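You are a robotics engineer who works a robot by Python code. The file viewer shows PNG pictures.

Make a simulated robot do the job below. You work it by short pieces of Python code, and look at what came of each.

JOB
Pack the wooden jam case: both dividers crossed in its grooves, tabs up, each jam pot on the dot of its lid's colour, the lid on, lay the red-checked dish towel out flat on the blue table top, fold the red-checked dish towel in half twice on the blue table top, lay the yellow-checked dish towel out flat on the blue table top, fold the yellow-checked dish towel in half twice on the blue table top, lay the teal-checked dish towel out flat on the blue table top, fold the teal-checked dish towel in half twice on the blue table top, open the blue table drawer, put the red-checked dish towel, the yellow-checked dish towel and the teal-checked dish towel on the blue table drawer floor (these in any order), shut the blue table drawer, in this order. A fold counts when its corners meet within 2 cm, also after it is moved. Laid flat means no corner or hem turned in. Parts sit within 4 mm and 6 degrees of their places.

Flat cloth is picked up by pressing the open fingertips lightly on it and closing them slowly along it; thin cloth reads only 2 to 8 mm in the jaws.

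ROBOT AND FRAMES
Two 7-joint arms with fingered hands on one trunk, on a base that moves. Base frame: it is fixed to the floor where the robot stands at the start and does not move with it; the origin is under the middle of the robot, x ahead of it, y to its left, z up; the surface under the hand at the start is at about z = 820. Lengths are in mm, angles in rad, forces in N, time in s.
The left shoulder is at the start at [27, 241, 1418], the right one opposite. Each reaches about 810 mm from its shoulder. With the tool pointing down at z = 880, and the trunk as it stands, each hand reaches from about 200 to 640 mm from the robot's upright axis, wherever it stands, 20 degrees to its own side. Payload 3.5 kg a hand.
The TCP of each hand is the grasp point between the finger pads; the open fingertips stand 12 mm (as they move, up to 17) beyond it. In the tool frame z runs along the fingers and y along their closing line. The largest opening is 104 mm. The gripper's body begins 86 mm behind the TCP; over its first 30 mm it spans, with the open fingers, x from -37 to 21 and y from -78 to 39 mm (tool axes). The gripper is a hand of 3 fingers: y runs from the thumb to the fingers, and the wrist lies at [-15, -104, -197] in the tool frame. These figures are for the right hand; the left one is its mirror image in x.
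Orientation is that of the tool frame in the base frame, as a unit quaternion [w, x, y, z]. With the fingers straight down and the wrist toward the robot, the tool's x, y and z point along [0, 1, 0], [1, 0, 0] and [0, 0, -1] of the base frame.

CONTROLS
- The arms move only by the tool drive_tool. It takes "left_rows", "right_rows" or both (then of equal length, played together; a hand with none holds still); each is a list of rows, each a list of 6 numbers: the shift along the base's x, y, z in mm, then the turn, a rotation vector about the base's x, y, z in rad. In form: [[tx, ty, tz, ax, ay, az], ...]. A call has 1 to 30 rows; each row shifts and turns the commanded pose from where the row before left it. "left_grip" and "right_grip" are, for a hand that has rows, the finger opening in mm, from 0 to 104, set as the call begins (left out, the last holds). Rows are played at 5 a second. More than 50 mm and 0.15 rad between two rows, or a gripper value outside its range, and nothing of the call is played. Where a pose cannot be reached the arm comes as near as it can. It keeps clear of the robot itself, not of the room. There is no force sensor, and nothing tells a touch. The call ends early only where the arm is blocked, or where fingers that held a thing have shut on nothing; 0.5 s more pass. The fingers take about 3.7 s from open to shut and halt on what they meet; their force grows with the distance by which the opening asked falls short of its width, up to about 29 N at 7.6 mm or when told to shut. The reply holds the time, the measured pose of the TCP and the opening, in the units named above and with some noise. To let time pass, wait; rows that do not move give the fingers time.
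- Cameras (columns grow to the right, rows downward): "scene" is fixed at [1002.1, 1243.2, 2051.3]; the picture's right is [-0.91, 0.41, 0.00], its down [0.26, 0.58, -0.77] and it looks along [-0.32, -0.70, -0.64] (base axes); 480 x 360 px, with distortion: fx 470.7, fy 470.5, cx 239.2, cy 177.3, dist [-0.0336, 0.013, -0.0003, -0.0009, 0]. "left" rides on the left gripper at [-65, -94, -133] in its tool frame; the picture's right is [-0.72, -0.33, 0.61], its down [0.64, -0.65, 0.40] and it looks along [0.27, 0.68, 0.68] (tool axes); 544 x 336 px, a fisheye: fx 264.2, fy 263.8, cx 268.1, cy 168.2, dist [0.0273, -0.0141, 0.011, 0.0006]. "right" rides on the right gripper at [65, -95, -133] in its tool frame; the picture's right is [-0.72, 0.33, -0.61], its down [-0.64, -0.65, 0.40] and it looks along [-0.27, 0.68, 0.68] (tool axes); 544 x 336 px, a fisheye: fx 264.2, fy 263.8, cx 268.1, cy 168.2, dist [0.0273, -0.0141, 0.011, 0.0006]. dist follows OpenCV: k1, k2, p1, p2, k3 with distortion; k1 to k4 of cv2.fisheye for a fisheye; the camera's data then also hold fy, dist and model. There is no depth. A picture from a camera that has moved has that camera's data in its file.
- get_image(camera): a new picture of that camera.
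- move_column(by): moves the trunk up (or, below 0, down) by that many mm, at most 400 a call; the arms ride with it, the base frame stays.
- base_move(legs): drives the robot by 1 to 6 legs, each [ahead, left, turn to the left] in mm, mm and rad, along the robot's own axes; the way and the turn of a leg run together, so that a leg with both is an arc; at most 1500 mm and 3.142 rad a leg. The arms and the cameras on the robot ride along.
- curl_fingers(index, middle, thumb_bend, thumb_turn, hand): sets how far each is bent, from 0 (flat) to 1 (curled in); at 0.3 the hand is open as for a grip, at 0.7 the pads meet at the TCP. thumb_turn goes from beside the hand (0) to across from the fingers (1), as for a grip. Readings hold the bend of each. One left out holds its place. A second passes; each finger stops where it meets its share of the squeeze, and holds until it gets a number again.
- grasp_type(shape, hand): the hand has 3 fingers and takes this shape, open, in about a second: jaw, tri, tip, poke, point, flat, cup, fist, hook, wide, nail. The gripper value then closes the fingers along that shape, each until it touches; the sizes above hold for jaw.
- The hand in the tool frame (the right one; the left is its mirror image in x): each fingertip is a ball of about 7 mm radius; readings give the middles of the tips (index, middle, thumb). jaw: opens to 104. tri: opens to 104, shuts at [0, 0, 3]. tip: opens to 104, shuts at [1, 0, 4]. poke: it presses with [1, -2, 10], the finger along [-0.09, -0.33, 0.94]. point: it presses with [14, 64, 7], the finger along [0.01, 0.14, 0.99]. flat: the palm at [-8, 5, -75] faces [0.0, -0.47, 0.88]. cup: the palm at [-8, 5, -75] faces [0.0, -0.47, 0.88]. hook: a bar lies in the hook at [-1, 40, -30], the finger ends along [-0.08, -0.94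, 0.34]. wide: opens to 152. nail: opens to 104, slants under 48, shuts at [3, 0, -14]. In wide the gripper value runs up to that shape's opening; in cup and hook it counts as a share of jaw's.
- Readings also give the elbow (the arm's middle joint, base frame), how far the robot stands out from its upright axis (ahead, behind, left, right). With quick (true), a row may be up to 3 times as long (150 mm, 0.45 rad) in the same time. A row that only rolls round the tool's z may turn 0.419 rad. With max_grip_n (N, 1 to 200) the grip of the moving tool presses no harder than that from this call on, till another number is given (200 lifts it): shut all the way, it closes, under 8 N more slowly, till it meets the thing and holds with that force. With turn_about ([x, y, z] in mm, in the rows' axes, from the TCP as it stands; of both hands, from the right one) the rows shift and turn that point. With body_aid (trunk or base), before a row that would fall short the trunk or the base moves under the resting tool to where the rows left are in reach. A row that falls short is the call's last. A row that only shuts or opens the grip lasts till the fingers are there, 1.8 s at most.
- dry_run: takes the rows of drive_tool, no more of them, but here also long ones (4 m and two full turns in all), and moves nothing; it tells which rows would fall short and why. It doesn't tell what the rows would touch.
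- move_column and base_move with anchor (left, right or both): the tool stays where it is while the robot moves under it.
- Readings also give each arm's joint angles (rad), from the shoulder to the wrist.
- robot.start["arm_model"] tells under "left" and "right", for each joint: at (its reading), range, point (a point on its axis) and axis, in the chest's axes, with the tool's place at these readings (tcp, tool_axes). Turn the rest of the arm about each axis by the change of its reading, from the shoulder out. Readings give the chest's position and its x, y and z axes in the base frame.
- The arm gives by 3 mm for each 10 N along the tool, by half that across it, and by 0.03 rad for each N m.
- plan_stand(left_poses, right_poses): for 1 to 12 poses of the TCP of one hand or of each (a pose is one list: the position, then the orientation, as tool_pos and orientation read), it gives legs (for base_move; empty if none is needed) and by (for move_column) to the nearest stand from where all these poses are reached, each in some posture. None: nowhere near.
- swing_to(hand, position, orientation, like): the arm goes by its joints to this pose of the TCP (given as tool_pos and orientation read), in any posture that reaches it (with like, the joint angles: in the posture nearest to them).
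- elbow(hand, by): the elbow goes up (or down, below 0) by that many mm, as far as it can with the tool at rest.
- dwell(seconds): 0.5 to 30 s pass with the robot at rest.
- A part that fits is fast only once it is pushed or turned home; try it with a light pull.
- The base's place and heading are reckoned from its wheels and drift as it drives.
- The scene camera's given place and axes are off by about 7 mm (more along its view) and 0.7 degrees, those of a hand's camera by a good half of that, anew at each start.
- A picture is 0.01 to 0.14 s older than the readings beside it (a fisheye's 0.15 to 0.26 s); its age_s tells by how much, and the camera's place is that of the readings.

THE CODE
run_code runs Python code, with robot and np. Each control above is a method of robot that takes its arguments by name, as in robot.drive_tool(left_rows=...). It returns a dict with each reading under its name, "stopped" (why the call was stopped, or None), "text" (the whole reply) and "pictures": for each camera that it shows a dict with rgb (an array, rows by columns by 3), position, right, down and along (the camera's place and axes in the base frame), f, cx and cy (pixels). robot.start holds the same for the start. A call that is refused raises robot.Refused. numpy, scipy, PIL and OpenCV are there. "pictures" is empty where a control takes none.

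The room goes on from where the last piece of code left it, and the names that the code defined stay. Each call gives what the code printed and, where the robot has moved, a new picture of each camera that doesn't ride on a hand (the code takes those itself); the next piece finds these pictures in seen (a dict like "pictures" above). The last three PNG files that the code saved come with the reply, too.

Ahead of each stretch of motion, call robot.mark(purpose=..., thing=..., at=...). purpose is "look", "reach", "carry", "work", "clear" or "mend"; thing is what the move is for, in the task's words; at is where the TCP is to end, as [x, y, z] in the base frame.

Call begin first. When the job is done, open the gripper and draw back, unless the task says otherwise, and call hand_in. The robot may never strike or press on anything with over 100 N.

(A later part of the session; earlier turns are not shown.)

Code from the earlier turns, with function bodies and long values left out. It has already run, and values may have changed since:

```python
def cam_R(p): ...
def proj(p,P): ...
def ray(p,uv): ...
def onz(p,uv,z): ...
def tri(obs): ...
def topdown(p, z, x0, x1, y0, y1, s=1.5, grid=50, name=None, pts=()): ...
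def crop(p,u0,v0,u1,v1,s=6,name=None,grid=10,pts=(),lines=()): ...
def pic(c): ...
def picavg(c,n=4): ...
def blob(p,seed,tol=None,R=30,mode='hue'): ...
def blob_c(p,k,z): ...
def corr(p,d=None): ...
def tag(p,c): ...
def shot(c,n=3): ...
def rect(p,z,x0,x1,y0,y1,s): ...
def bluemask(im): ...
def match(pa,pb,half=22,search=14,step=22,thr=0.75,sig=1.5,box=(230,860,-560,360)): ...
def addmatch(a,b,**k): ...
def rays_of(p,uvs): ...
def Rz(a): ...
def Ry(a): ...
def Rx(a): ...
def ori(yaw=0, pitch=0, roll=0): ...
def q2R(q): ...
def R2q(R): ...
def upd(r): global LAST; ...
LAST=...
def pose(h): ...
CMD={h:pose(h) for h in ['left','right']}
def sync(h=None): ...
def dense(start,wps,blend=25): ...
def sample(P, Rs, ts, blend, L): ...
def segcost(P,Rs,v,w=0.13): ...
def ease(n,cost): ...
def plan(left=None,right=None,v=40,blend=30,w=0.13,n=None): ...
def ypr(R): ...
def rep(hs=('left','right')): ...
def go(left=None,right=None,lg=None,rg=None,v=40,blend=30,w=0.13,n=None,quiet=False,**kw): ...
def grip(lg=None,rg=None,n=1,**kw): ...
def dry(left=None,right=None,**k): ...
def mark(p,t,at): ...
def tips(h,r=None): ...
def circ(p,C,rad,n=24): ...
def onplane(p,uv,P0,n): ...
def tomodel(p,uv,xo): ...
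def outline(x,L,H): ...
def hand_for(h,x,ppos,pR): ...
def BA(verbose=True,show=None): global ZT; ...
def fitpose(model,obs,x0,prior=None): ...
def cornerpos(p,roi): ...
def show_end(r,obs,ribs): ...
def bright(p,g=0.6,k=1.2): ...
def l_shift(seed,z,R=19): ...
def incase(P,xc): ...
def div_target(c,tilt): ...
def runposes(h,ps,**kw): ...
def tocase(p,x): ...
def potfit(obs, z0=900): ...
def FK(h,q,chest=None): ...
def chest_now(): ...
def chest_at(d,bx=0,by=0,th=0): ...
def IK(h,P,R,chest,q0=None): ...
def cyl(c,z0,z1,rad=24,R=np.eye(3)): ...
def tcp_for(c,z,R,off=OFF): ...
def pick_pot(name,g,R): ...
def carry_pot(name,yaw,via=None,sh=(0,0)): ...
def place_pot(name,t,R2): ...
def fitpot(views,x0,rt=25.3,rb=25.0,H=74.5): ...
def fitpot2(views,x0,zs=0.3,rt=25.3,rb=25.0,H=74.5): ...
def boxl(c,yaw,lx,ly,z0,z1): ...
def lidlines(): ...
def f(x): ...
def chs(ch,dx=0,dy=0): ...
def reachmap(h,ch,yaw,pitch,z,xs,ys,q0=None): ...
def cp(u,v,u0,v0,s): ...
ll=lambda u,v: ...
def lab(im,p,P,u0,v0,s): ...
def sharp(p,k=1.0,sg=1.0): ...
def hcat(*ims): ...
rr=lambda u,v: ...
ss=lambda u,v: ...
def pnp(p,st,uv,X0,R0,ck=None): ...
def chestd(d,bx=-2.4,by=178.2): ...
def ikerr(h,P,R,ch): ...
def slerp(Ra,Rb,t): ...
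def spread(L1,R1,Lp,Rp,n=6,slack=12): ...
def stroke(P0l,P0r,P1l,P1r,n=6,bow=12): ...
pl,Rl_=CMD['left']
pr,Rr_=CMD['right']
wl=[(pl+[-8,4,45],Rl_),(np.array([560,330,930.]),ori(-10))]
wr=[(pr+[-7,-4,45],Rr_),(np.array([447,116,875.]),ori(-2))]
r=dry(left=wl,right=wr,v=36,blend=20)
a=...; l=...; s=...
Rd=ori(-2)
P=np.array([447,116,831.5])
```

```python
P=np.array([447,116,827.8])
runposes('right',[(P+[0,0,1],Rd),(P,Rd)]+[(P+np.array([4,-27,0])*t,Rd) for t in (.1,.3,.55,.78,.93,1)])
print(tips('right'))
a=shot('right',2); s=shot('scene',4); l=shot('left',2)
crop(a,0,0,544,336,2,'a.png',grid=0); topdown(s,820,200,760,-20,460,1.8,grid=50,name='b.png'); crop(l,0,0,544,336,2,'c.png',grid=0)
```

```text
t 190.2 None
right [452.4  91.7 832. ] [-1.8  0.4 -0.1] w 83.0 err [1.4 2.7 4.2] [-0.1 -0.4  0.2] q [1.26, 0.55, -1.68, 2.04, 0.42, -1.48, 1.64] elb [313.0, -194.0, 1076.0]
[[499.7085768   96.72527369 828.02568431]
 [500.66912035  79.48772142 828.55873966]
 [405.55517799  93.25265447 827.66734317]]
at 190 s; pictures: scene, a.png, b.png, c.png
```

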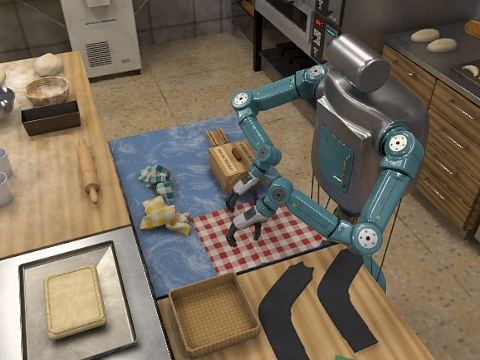

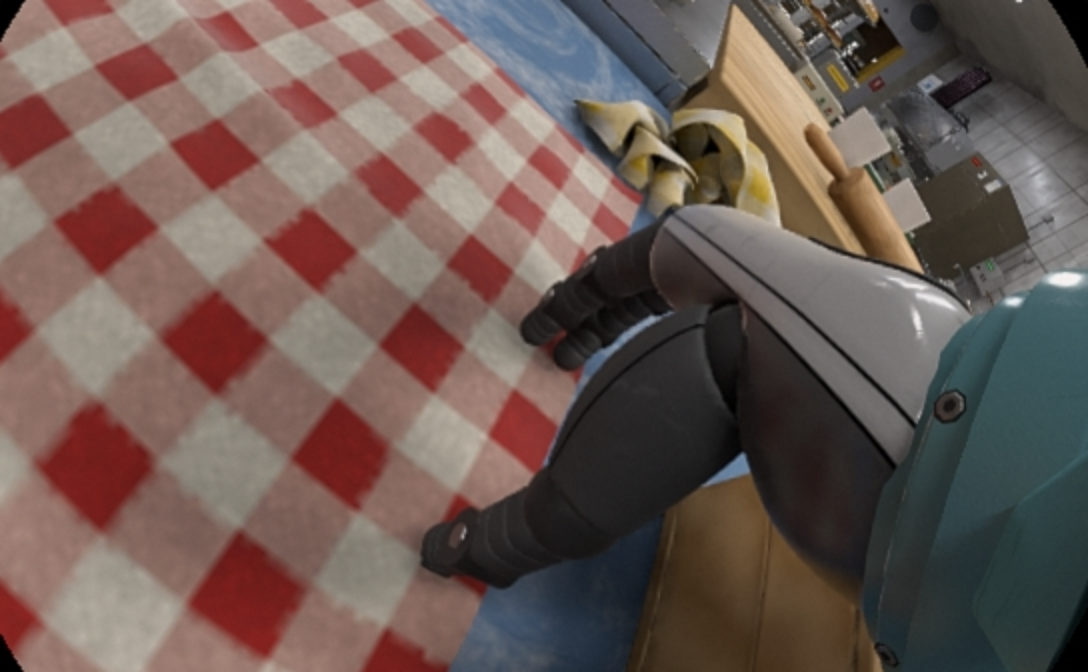

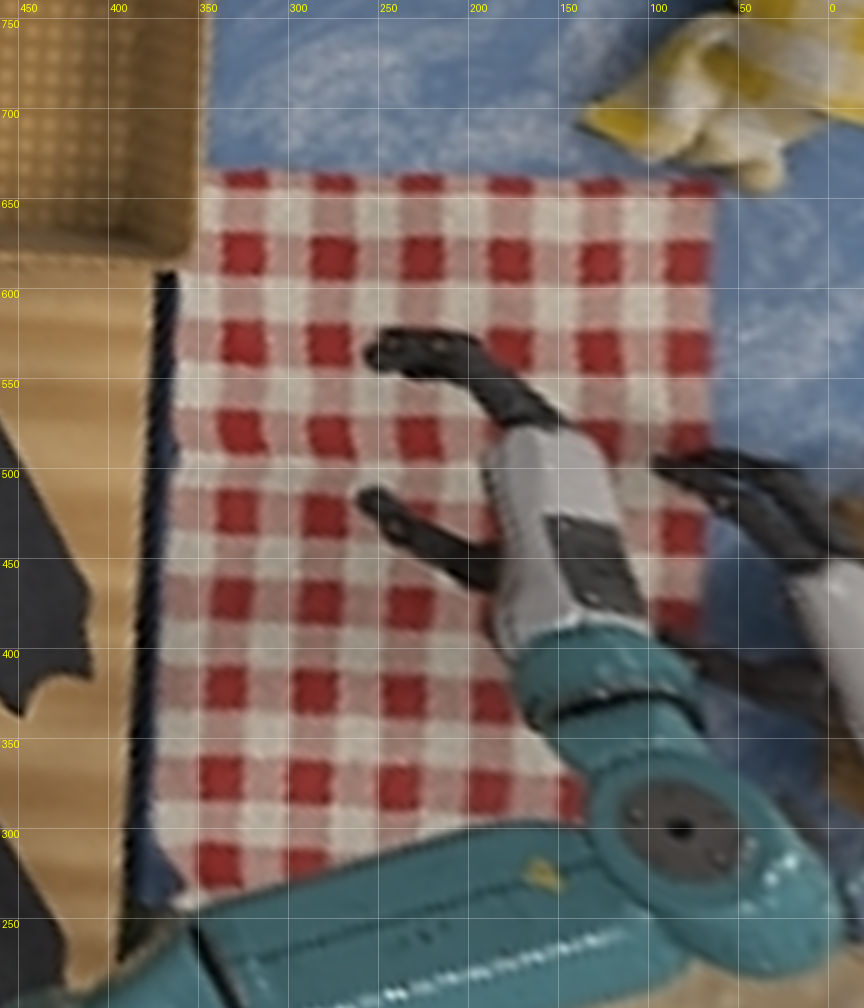

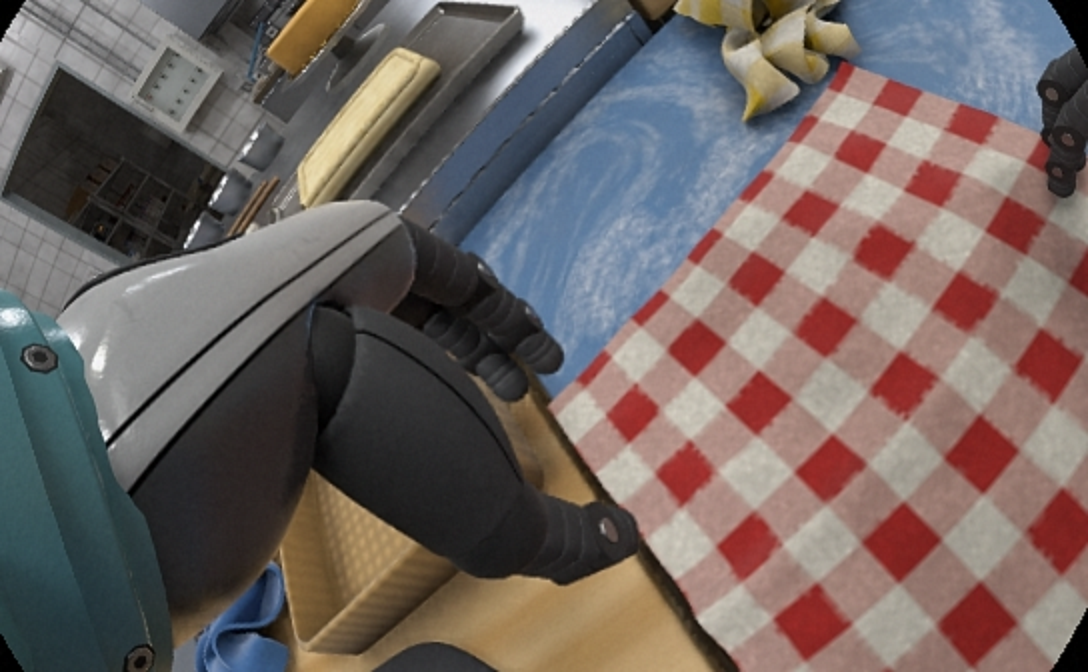

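```python
s=shot('scene',16)
crop(sharp(bright(s,.8,1.1)),300,222,350,262,20,'a.png',grid=5,lines=[[[256,377,820],[330,374,820]],[[256,377,820],[253,300,820]]])
print(onz(l,(421.5,31),820),onz(l,(274.5,203.5),820))
```

```text
[661.05864765  63.23650595 820.        ] [663.68620448 361.1422567  820.        ]
at 190 s; pictures: a.png
```

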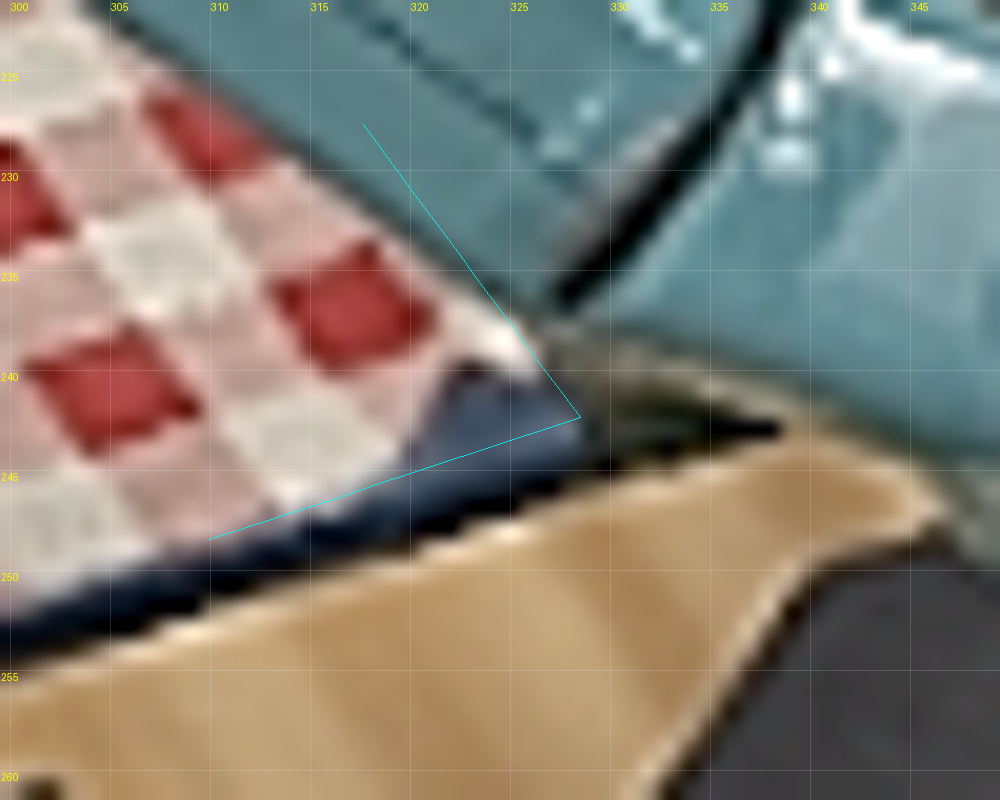

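```python
pr,Rr_=CMD['right']
wl=[(np.array([430,350,925.]),ori(-40)),(np.array([300,375,890.]),ori(-75))]
wr=[(pr+[0,0,40],Rr_),(np.array([610,100,900.]),ori(10))]
r=dry(left=wl,right=wr,v=36,blend=20)
if 'every row' in r['text']:
    mark('mend','red-checked dish towel',[265,370,835])
    go(left=wl,right=wr,v=36,blend=20,rg=52)
    a=shot('right',3); s=shot('scene',6); l=shot('left',3)
    crop(a,0,0,544,336,2,'a.png',grid=0); crop(sharp(bright(l,.8,1.1)),280,170,420,310,7,'b.png',grid=10); crop(l,0,0,544,336,2,'c.png',grid=0)
```

```text
11 every row is in reach
left fingertips at the last pose, as now bent (base frame): [[303.0, 340.0, 887.0], [320.0, 344.0, 887.0], [291.0, 410.0, 888.0]]
right fingertips at the last pose, as now bent (base frame): [[656.0, 114.0, 896.0], [660.0, 97.0, 896.0], [565.0, 92.0, 896.0]]
t 191.7 rows 11 stopped stopped in row 4 (right hand): the held thing left the tool; the commanded pose is now the measured one
left [484.5 342.  928.2] [-27.6  -0.    0. ] w 54.8 err [184.5 -33.   38.2] [ 0.   0.  47.4] q [0.82, 0.72, -0.72, 2.09, 0.78, -1.42, 0.46] elb [234.0, 606.0, 1024.0]
right [451.6  89.5 851.2] [-1.9  0.2 -0.2] w 51.2 err [-158.4  -10.5  -48.8] [ -0.1  -0.2 -11.9] q [1.31, 0.56, -1.67, 2.08, 0.47, -1.51, 1.64] elb [317.0, -197.0, 1088.0]
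t: 191.7
left_tool_pos: [484.5, 342.0, 928.2]
left_orientation: [0.0, 0.855, 0.518, 0.0]
left_gripper_width: 54.8
left_shape: jaw
left_bend: [0.49, 0.48, 0.49, 1.0]
left_fingertips: [[-6.2, 34.7, 3.8], [10.7, 35.7, 4.4], [-0.2, -36.0, 3.0]]
left_joint angles: [0.824, 0.721, -0.724, 2.094, 0.778, -1.415, 0.459]
left_elbow: [234.0, 606.0, 1024.0]
right_tool_pos: [451.6, 89.5, 851.2]
right_orientation: [0.002, 0.719, 0.695, 0.0]
right_gripper_width: 51.2
right_shape: jaw
right_bend: [0.51, 0.5, 0.51, 1.0]
right_fingertips: [[6.2, 31.6, 3.6], [-11.0, 32.7, 4.0], [0.4, -34.0, 3.1]]
right_joint angl
at 192 s; pictures: scene, a.png, b.png, c.png
```

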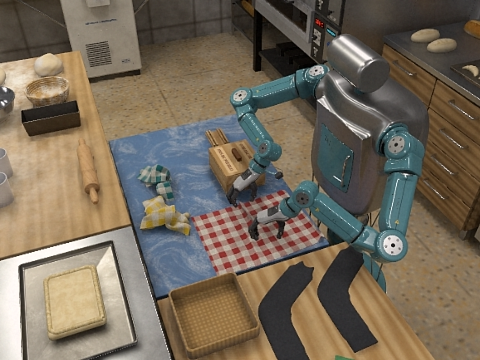

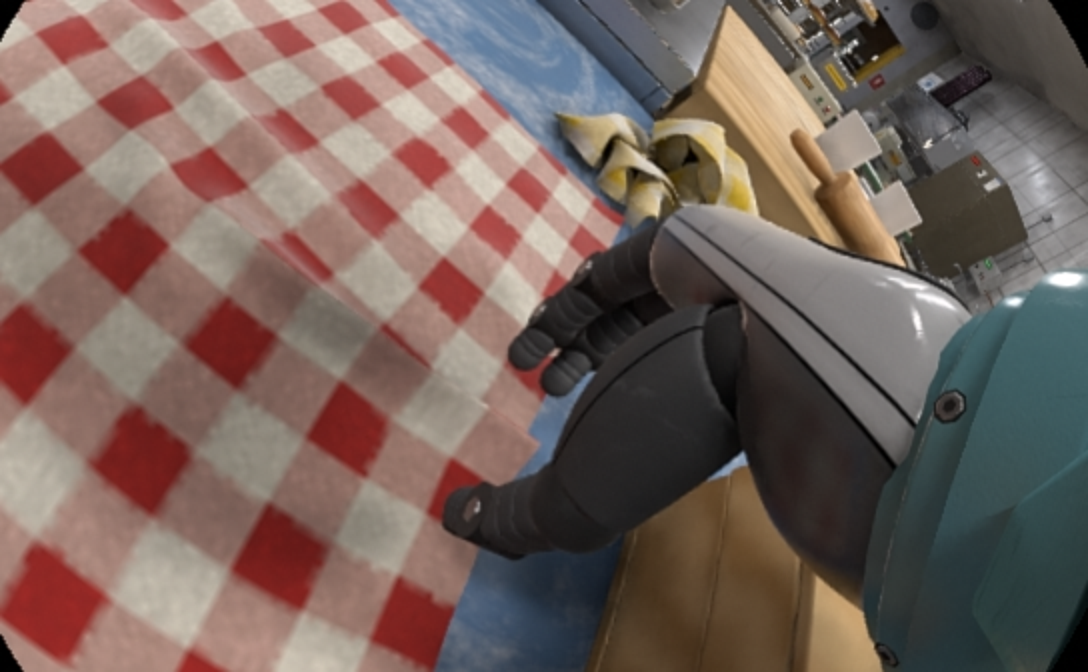

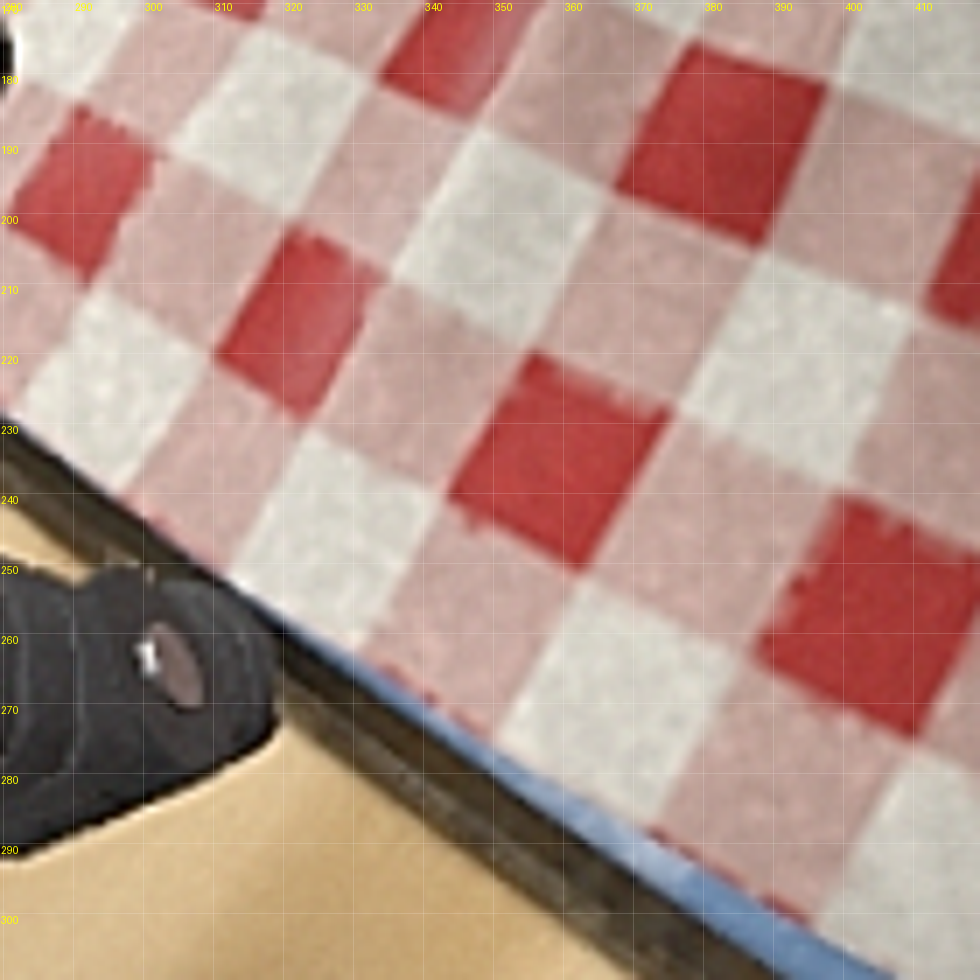

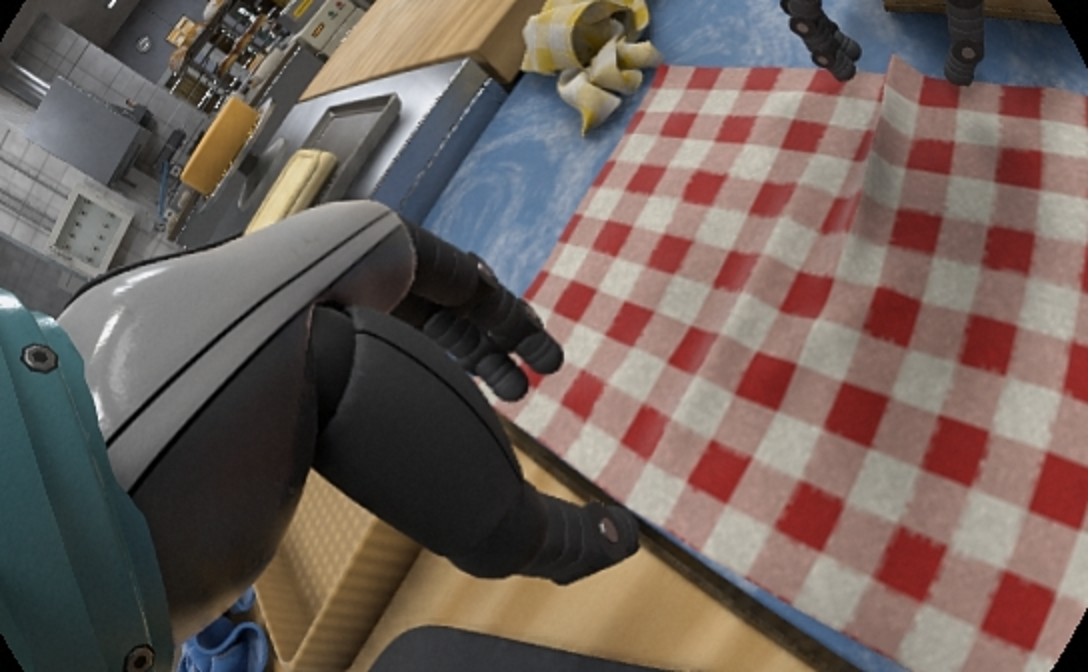

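```python
print(onz(l,(446.5,28),835),onz(l,(451,36),820),onz(l,(441,35),820))
P=np.array([452,90,830.0])
mark('mend','red-checked dish towel',P)
go(left=[(np.array([400,360,915.]),ori(-50)),(np.array([300,375,890.]),ori(-75))],right=[(P+[0,0,6],Rd),(P,Rd)],v=34,blend=20)
grip(rg=76)
a=shot('right',3); s=shot('scene',6); l=shot('left',3)
crop(a,0,0,544,336,2,'a.png',grid=0); crop(sharp(bright(l,.8,1.1)),280,170,420,310,7,'b.png',grid=10); crop(l,0,0,544,336,2,'c.png',grid=0)
```

```text
[463.0094767   68.34259887 835.        ] [460.28017459  65.64540151 820.        ] [473.69955756  64.98927623 820.        ]
t 193.7 rows 8 stopped None
left [299.4 374.4 890.2] [-74.9   0.2  -0.3] w 54.8 err [-0.6 -0.6  0.2] [-0.3  0.2  0.1] q [0.44, 1.26, -0.67, 2.44, 1.33, -0.96, -0.36] elb [118.0, 703.0, 1098.0]
right [452.4  90.5 832.1] [-1.9  0.2 -0.2] w 51.4 err [0.4 0.5 2.1] [-0.2 -0.2  0.1] q [1.27, 0.56, -1.68, 2.04, 0.43, -1.48, 1.65] elb [313.0, -194.0, 1077.0]
t 194.8 stopped None [('right', 75.8, [452.3, 90.5, 832.0])]
at 196 s; pictures: scene, a.png, b.png, c.png
```

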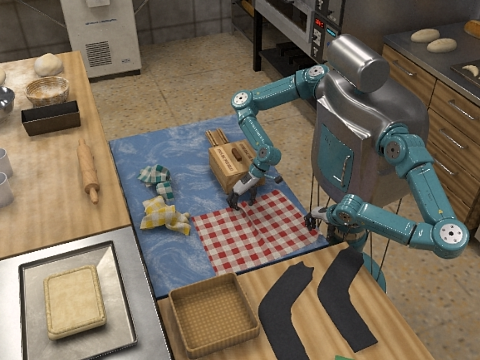

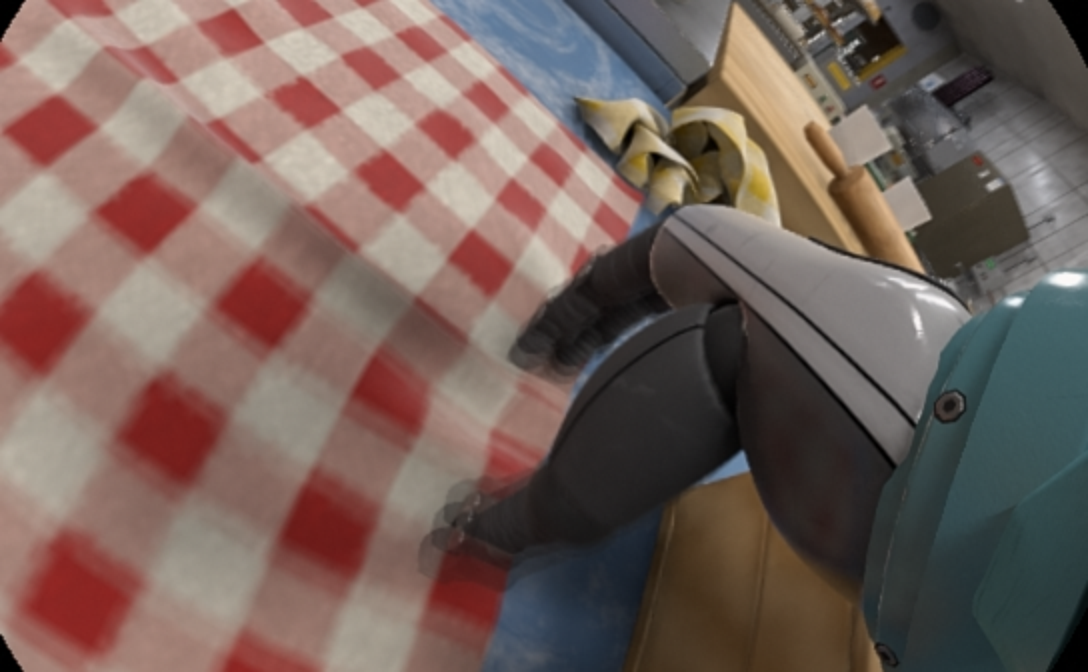

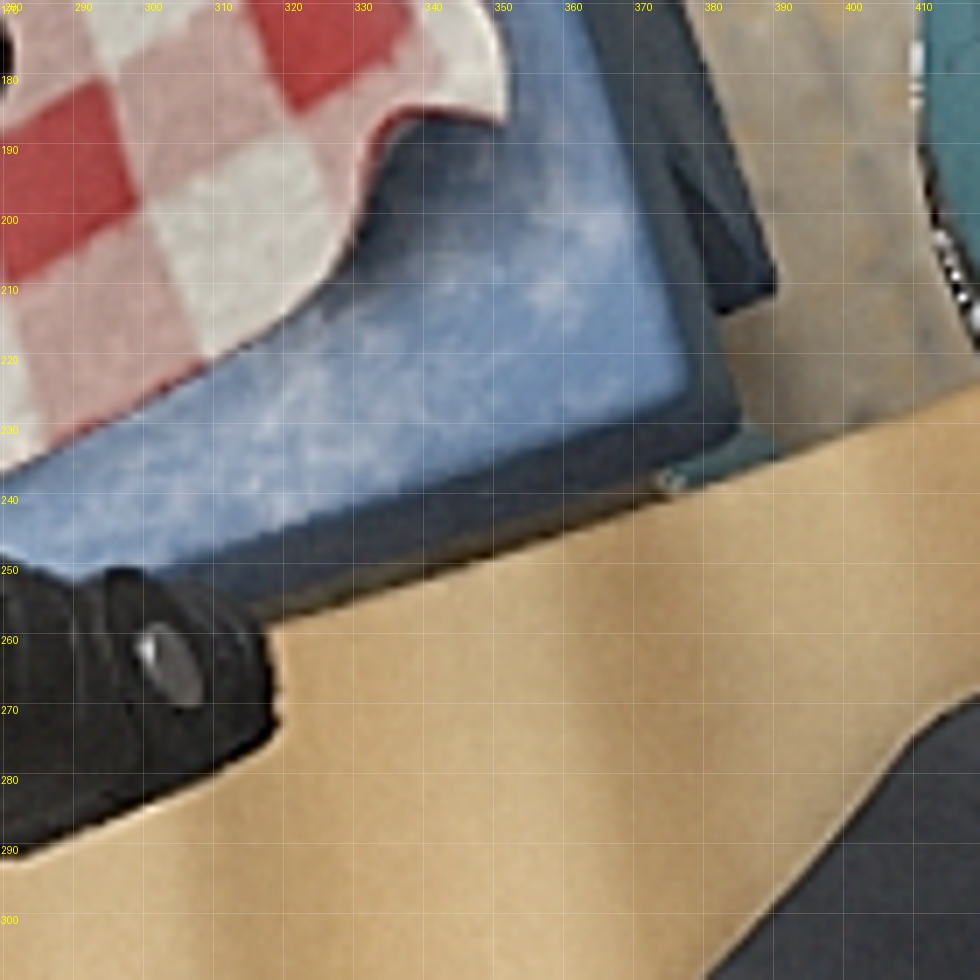

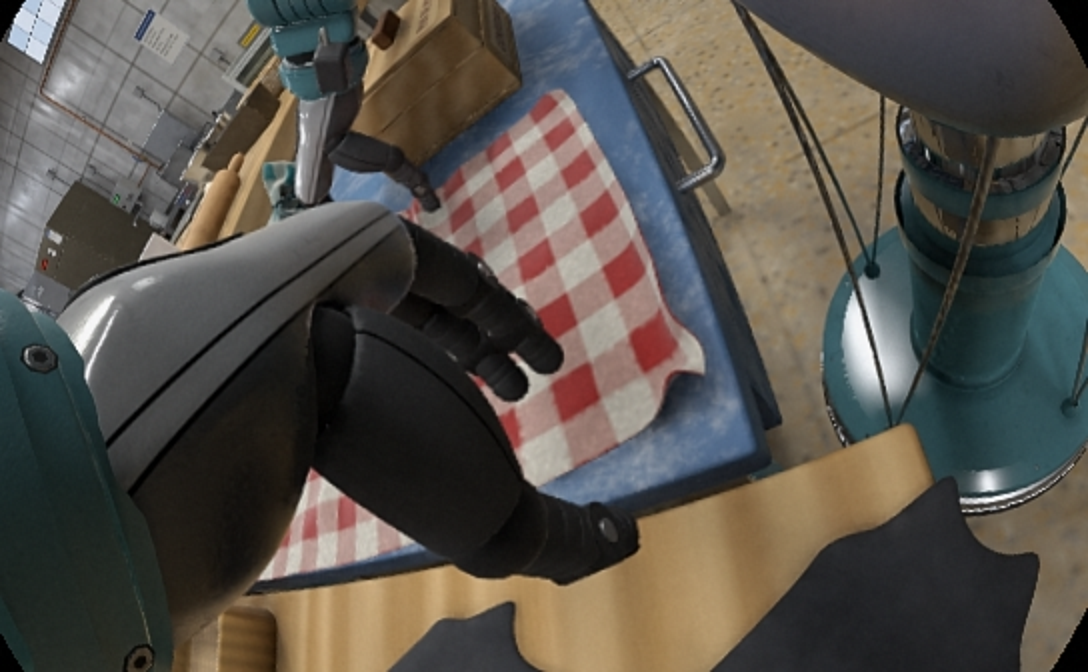

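```python
a=shot('right',3); s=shot('scene',8); l=shot('left',3)
crop(a,0,0,544,336,2,'a.png',grid=0); topdown(s,820,200,760,-20,460,1.8,grid=50,name='b.png'); topdown(l,820,200,520,20,420,2.4,grid=20,name='c.png')
```

```text
at 196 s; pictures: a.png, b.png, c.png
```

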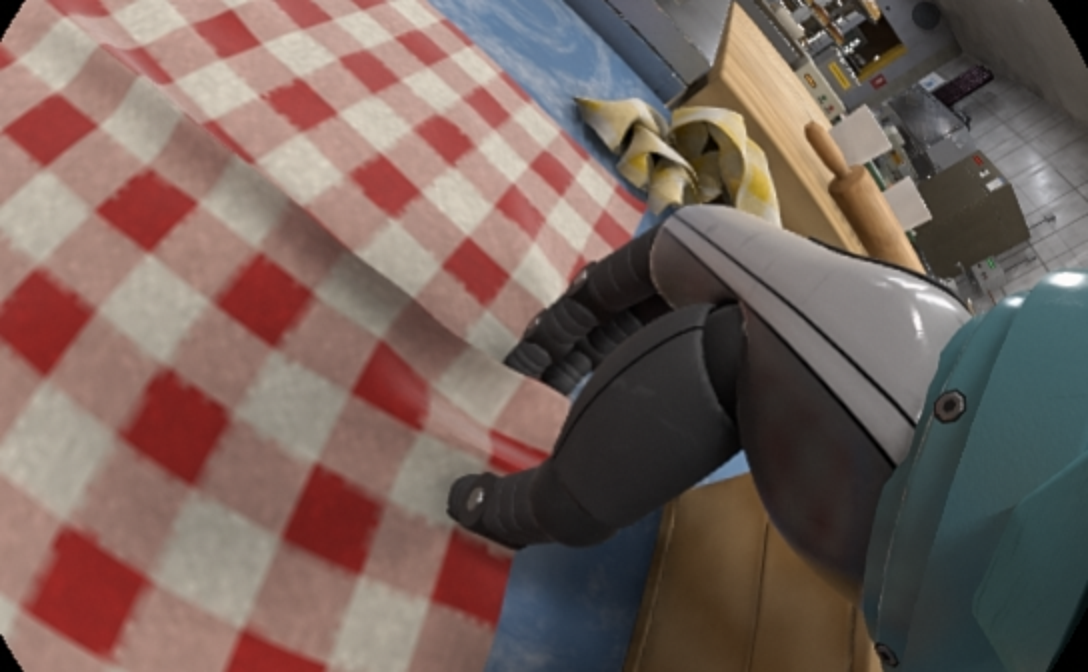

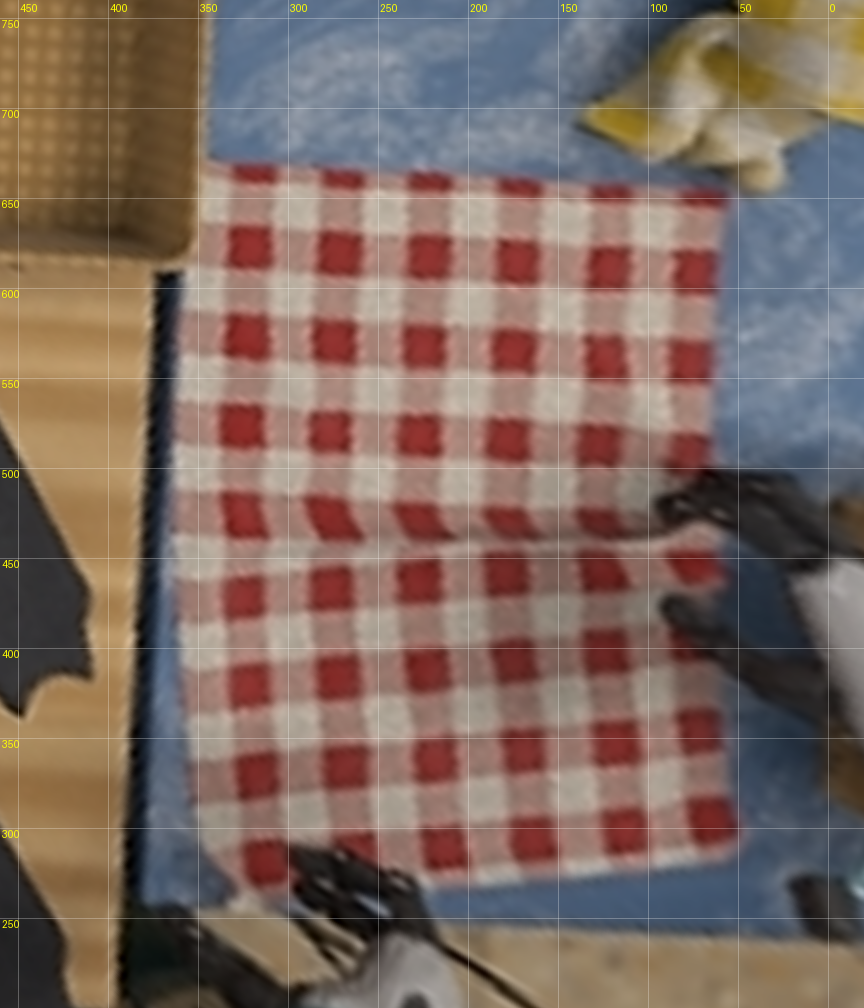

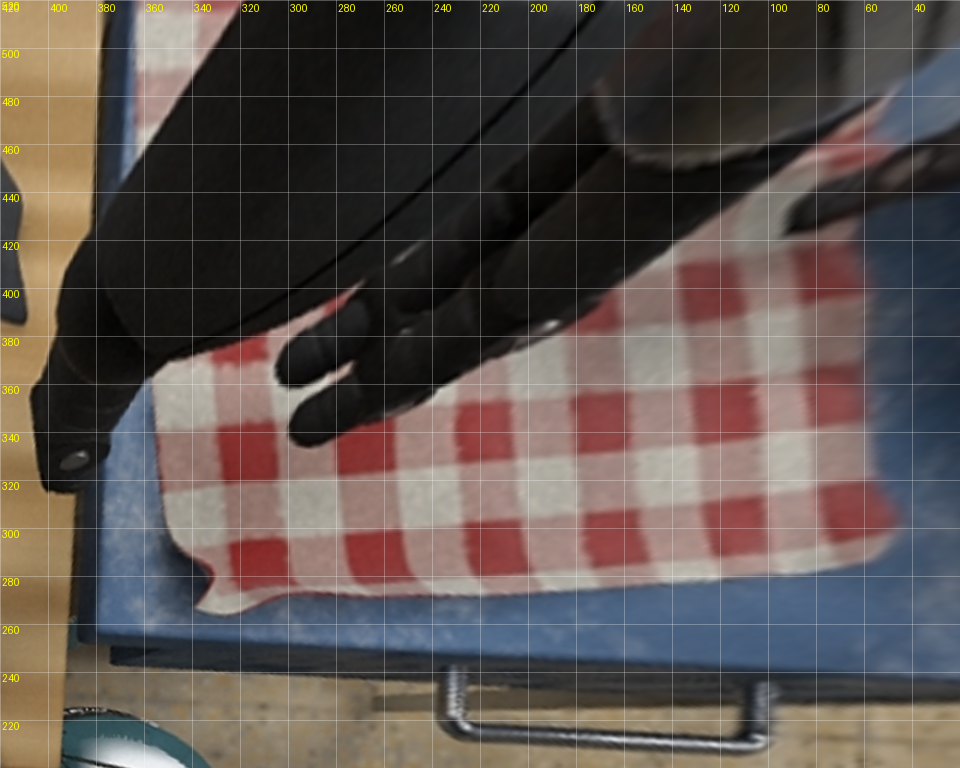

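```python
r=robot.get_image(camera='right'); print({k:v for k,v in r.items() if k not in('pictures',)})
print(LAST['text'])
```

```text
{'stopped': None, 'text': 'taken', 'taken': ''}
t: 194.8
left_tool_pos: [299.8, 374.6, 890.4]
left_orientation: [0.002, 0.991, 0.132, -0.001]
left_gripper_width: 54.8
left_shape: jaw
left_bend: [0.49, 0.48, 0.49, 1.0]
left_fingertips: [[-6.2, 34.7, 3.8], [10.7, 35.7, 4.4], [-0.2, -36.0, 3.0]]
left_joint angles: [0.438, 1.264, -0.674, 2.443, 1.332, -0.96, -0.358]
left_elbow: [119.0, 703.0, 1098.0]
right_tool_pos: [452.3, 90.5, 832.0]
right_orientation: [0.004, 0.718, 0.696, 0.001]
right_gripper_width: 75.8
right_shape: jaw
right_bend: [0.46, 0.38, 0.4, 0.99]
right_fingertips: [[5.5, 38.1, 3.7], [-11.1, 48.0, 3.4], [-0.2, -45.4, 3.3]]
right_joint angles: [1.269, 0.555, -1.684, 2.04, 0.424, -1.475, 1.649]
right_elbow: [313.0, -194.0, 1077.0]
right joints allow a turn about the tool's z of: [1.571, -1.222]
trunk travel left (down, up): [-291.0, 463.0]
robot x, y, heading: [-2.4, 178.7, 0.004]
stands out: [530.0, 240.0, 590.0, 440.0]
chest position: [47.0, 179.9, 1197.5]
chest axes: [[0.991, 0.0042, -0.1339], [-0.0043, 1.0, -0.0001], [0.1339, 0.0006, 0.991]]
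at 196 s; pictures: none, as the robot has not moved
```

```python
r=upd(robot.dwell(seconds=0.5)); print('\n'.join(x for x in r['text'].split('\n') if x.startswith('right')))
```

```text
right_tool_pos: [452.3, 90.4, 832.1]
right_orientation: [0.002, 0.718, 0.696, 0.001]
right_gripper_width: 42.6
right_shape: jaw
right_bend: [0.57, 0.52, 0.53, 1.0]
right_fingertips: [[4.5, 24.0, 3.7], [-11.4, 30.1, 4.2], [0.0, -28.9, 2.7]]
right_joint angles: [1.269, 0.557, -1.682, 2.039, 0.429, -1.473, 1.648]
right_elbow: [313.0, -194.0, 1077.0]
at 196 s; pictures: scene
```

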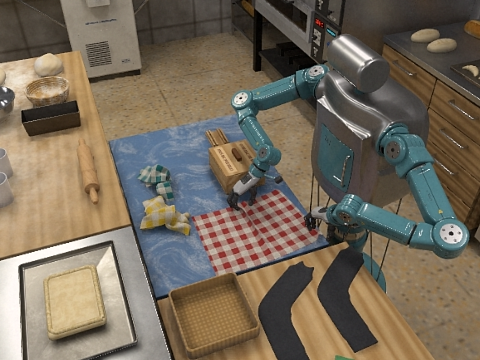

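```python
ch=chest_now()
for yaw,pit,roll in ((0,0,0),(30,0,0),(45,0,0),(60,0,0),(45,0,20),(30,-15,0),(0,-20,0),(45,-15,10),(60,-15,0)):
    R=ori(yaw,pit,roll); print((yaw,pit,roll),[ikerr('right',P,R,ch) for P in ([320,80,832],[275,95,832])], (np.array([320,80,832])+R@[-15,-104,-197]).round(),(np.array([320,80,832])+R@[-37,-78,-86]).round())
crop(sharp(bright(l,.8,1.1)),240,20,320,90,12,'a.png',grid=10)
crop(sharp(bright(s,.8,1.1)),255,175,335,250,12,'b.png',grid=10)
```

```text
(0, 0, 0) [0, 2] [ 216.   65. 1029.] [242.  43. 918.]
(30, 0, 0) [0, 16] [ 237.   15. 1029.] [271.   9. 918.]
(45, 0, 0) [0, 11] [ 257.   -4. 1029.] [291.  -1. 918.]
(60, 0, 0) [0, 0] [ 281.  -18. 1029.] [313.  -6. 918.]
(45, 0, 20) [0, 0] [ 304.  -51. 1012.] [310. -21. 900.]
(30, -15, 0) [0, 0] [ 285.   42. 1049.] [293.  21. 935.]
(0, -20, 0) [0, 0] [ 290.   65. 1053.] [276.  43. 939.]
(45, -15, 10) [0, 0] [ 319.    9. 1044.] [317.   5. 928.]
(60, -15, 0) [0, 0] [ 308.   30. 1049.] [326.  16. 935.]
at 196 s; pictures: a.png, b.png
```

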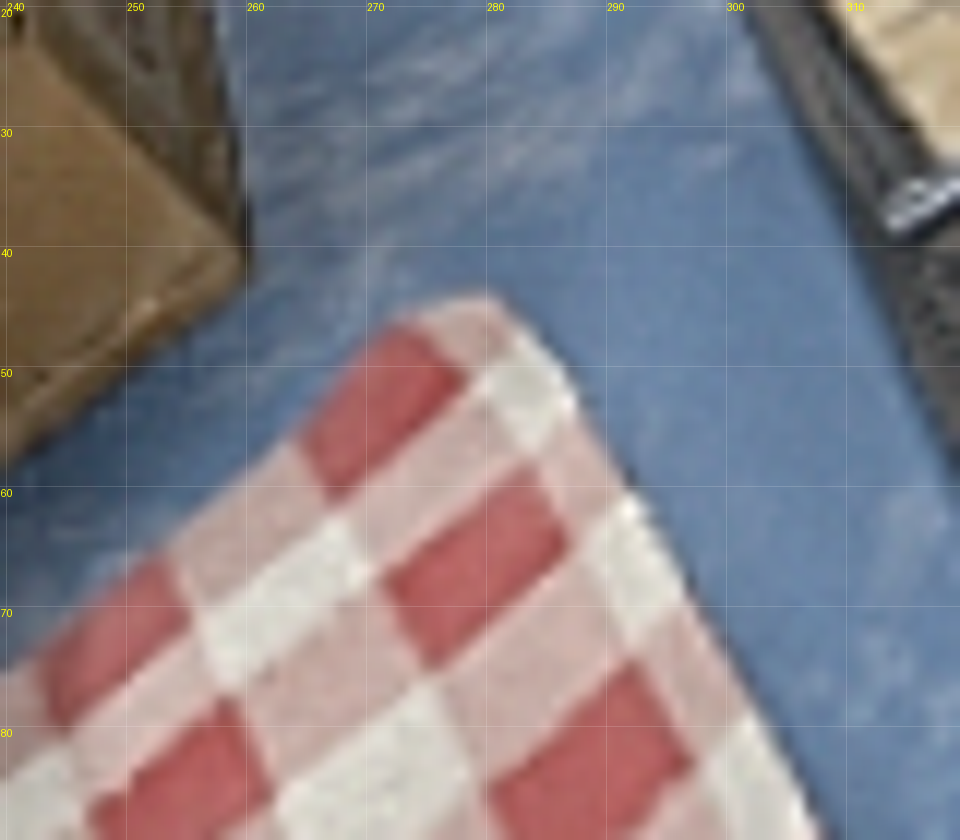

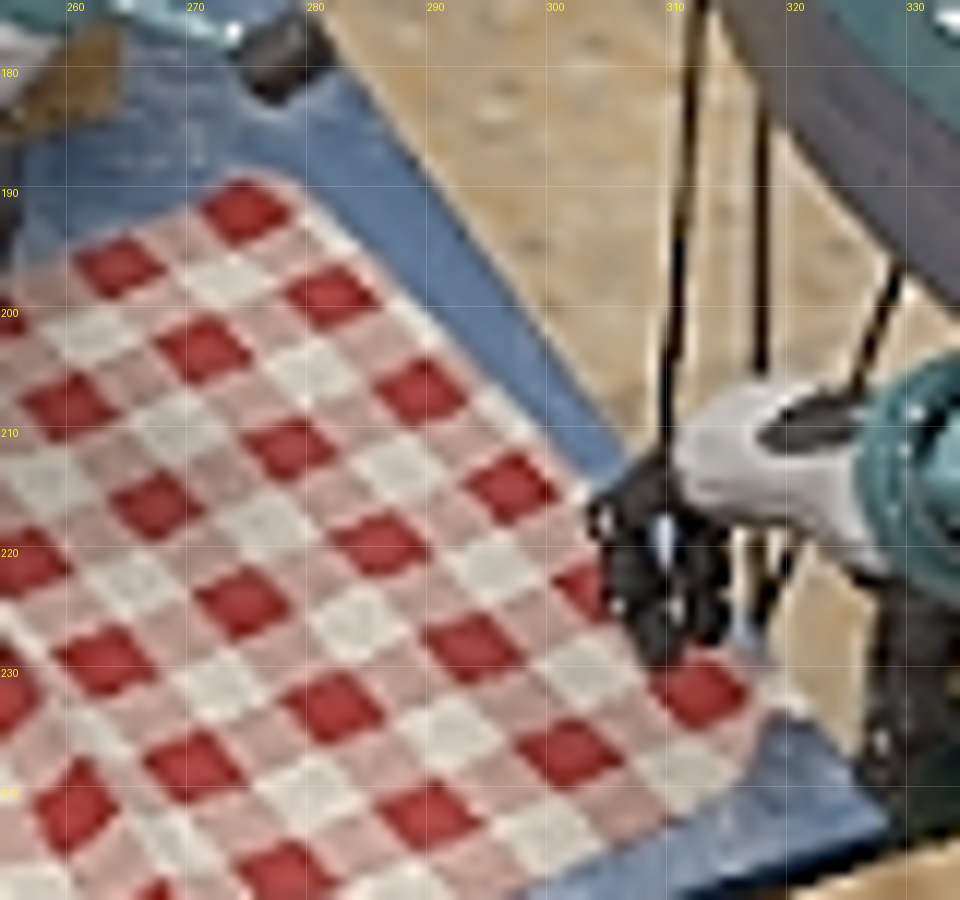

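```python
print(tri([(l,(335,186)),(s,(316.8,233.2))]),tri([(l,(351,187.5)),(s,(320.5,234.3))]),tri([(l,(273,46)),(s,(274.5,189))]),tri([(l,(280.5,44)),(s,(278.5,190))]))
pr,Rr_=CMD['right']
Rdr=ori(15); Rdl=ori(-80)
wr=[(pr+[0,0,42],Rr_),(np.array([348,76,865.]),Rdr)]
wl=[(np.array([292,340,880.]),ori(-78)),(np.array([288,305,865.]),Rdl)]
r=dry(left=wl,right=wr,v=25,blend=15)
if 'every row' in r['text']:
    mark('mend','red-checked dish towel',[348,76,830])
    go(left=wl,right=wr,v=25,blend=15)
    print(tips('left'),tips('right'))
    a=shot('right',2); s=shot('scene',4); l=shot('left',2)
    crop(a,0,0,544,336,2,'a.png',grid=0,pts=[np.r_[t[:2],821] for t in tips('right')]); topdown(s,820,200,760,-20,460,1.8,grid=50,name='b.png'); crop(l,0,0,544,336,2,'c.png',grid=0,pts=[np.r_[t[:2],830] for t in tips('left')])
```

```text
(array([278.1, 334.9, 832.7]), [[-1.9, -2.6], [0.4, 0.7]]) (array([266.3, 341.3, 828.6]), [[-1.7, -2.1], [0.4, 0.5]]) (array([298.5,  50.3, 822.6]), [[-0.0, -0.3], [-0.0, 0.1]]) (array([285.6,  60.4, 821.8]), [[0.0, 0.2], [0.0, -0.1]])
8 every row is in reach
left fingertips at the last pose, as now bent (base frame): [[288.0, 270.0, 861.0], [305.0, 272.0, 861.0], [282.0, 340.0, 862.0]]
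right fingertips at the last pose, as now bent (base frame): [[370.0, 87.0, 861.0], [380.0, 73.0, 861.0], [320.0, 69.0, 862.0]]
t 198.2 rows 8 stopped None
left [288.1 305.5 865.3] [-80.    0.    0.2] w 54.8 err [0.1 0.5 0.3] [ 0.  -0.2 -0. ] q [0.5, 0.95, -0.83, 2.44, 1.08, -1.15, -0.26] elb [153.0, 654.0, 1022.0]
right [347.6  76.4 865.4] [15.2  0.2 -0.1] w 75.2 err [-0.4  0.4  0.4] [-0.  -0.3  0.2] q [1.28, 0.74, -1.77, 2.48, 0.34, -1.52, 1.56] elb [288.0, -241.0, 1089.0]
[[288.02521066 270.25190093 861.48740002]
 [304.84490466 272.19729589 860.95511025]
 [281.6734781  340.9211773  862.28669373]] [[389.7750409   94.38372794 861.67019372]
 [393.41724875  77.5499114  861.8003582 ]
 [303.19949104  64.42870787 861.81489633]]
at 198 s; pictures: scene, a.png, b.png, c.png
```

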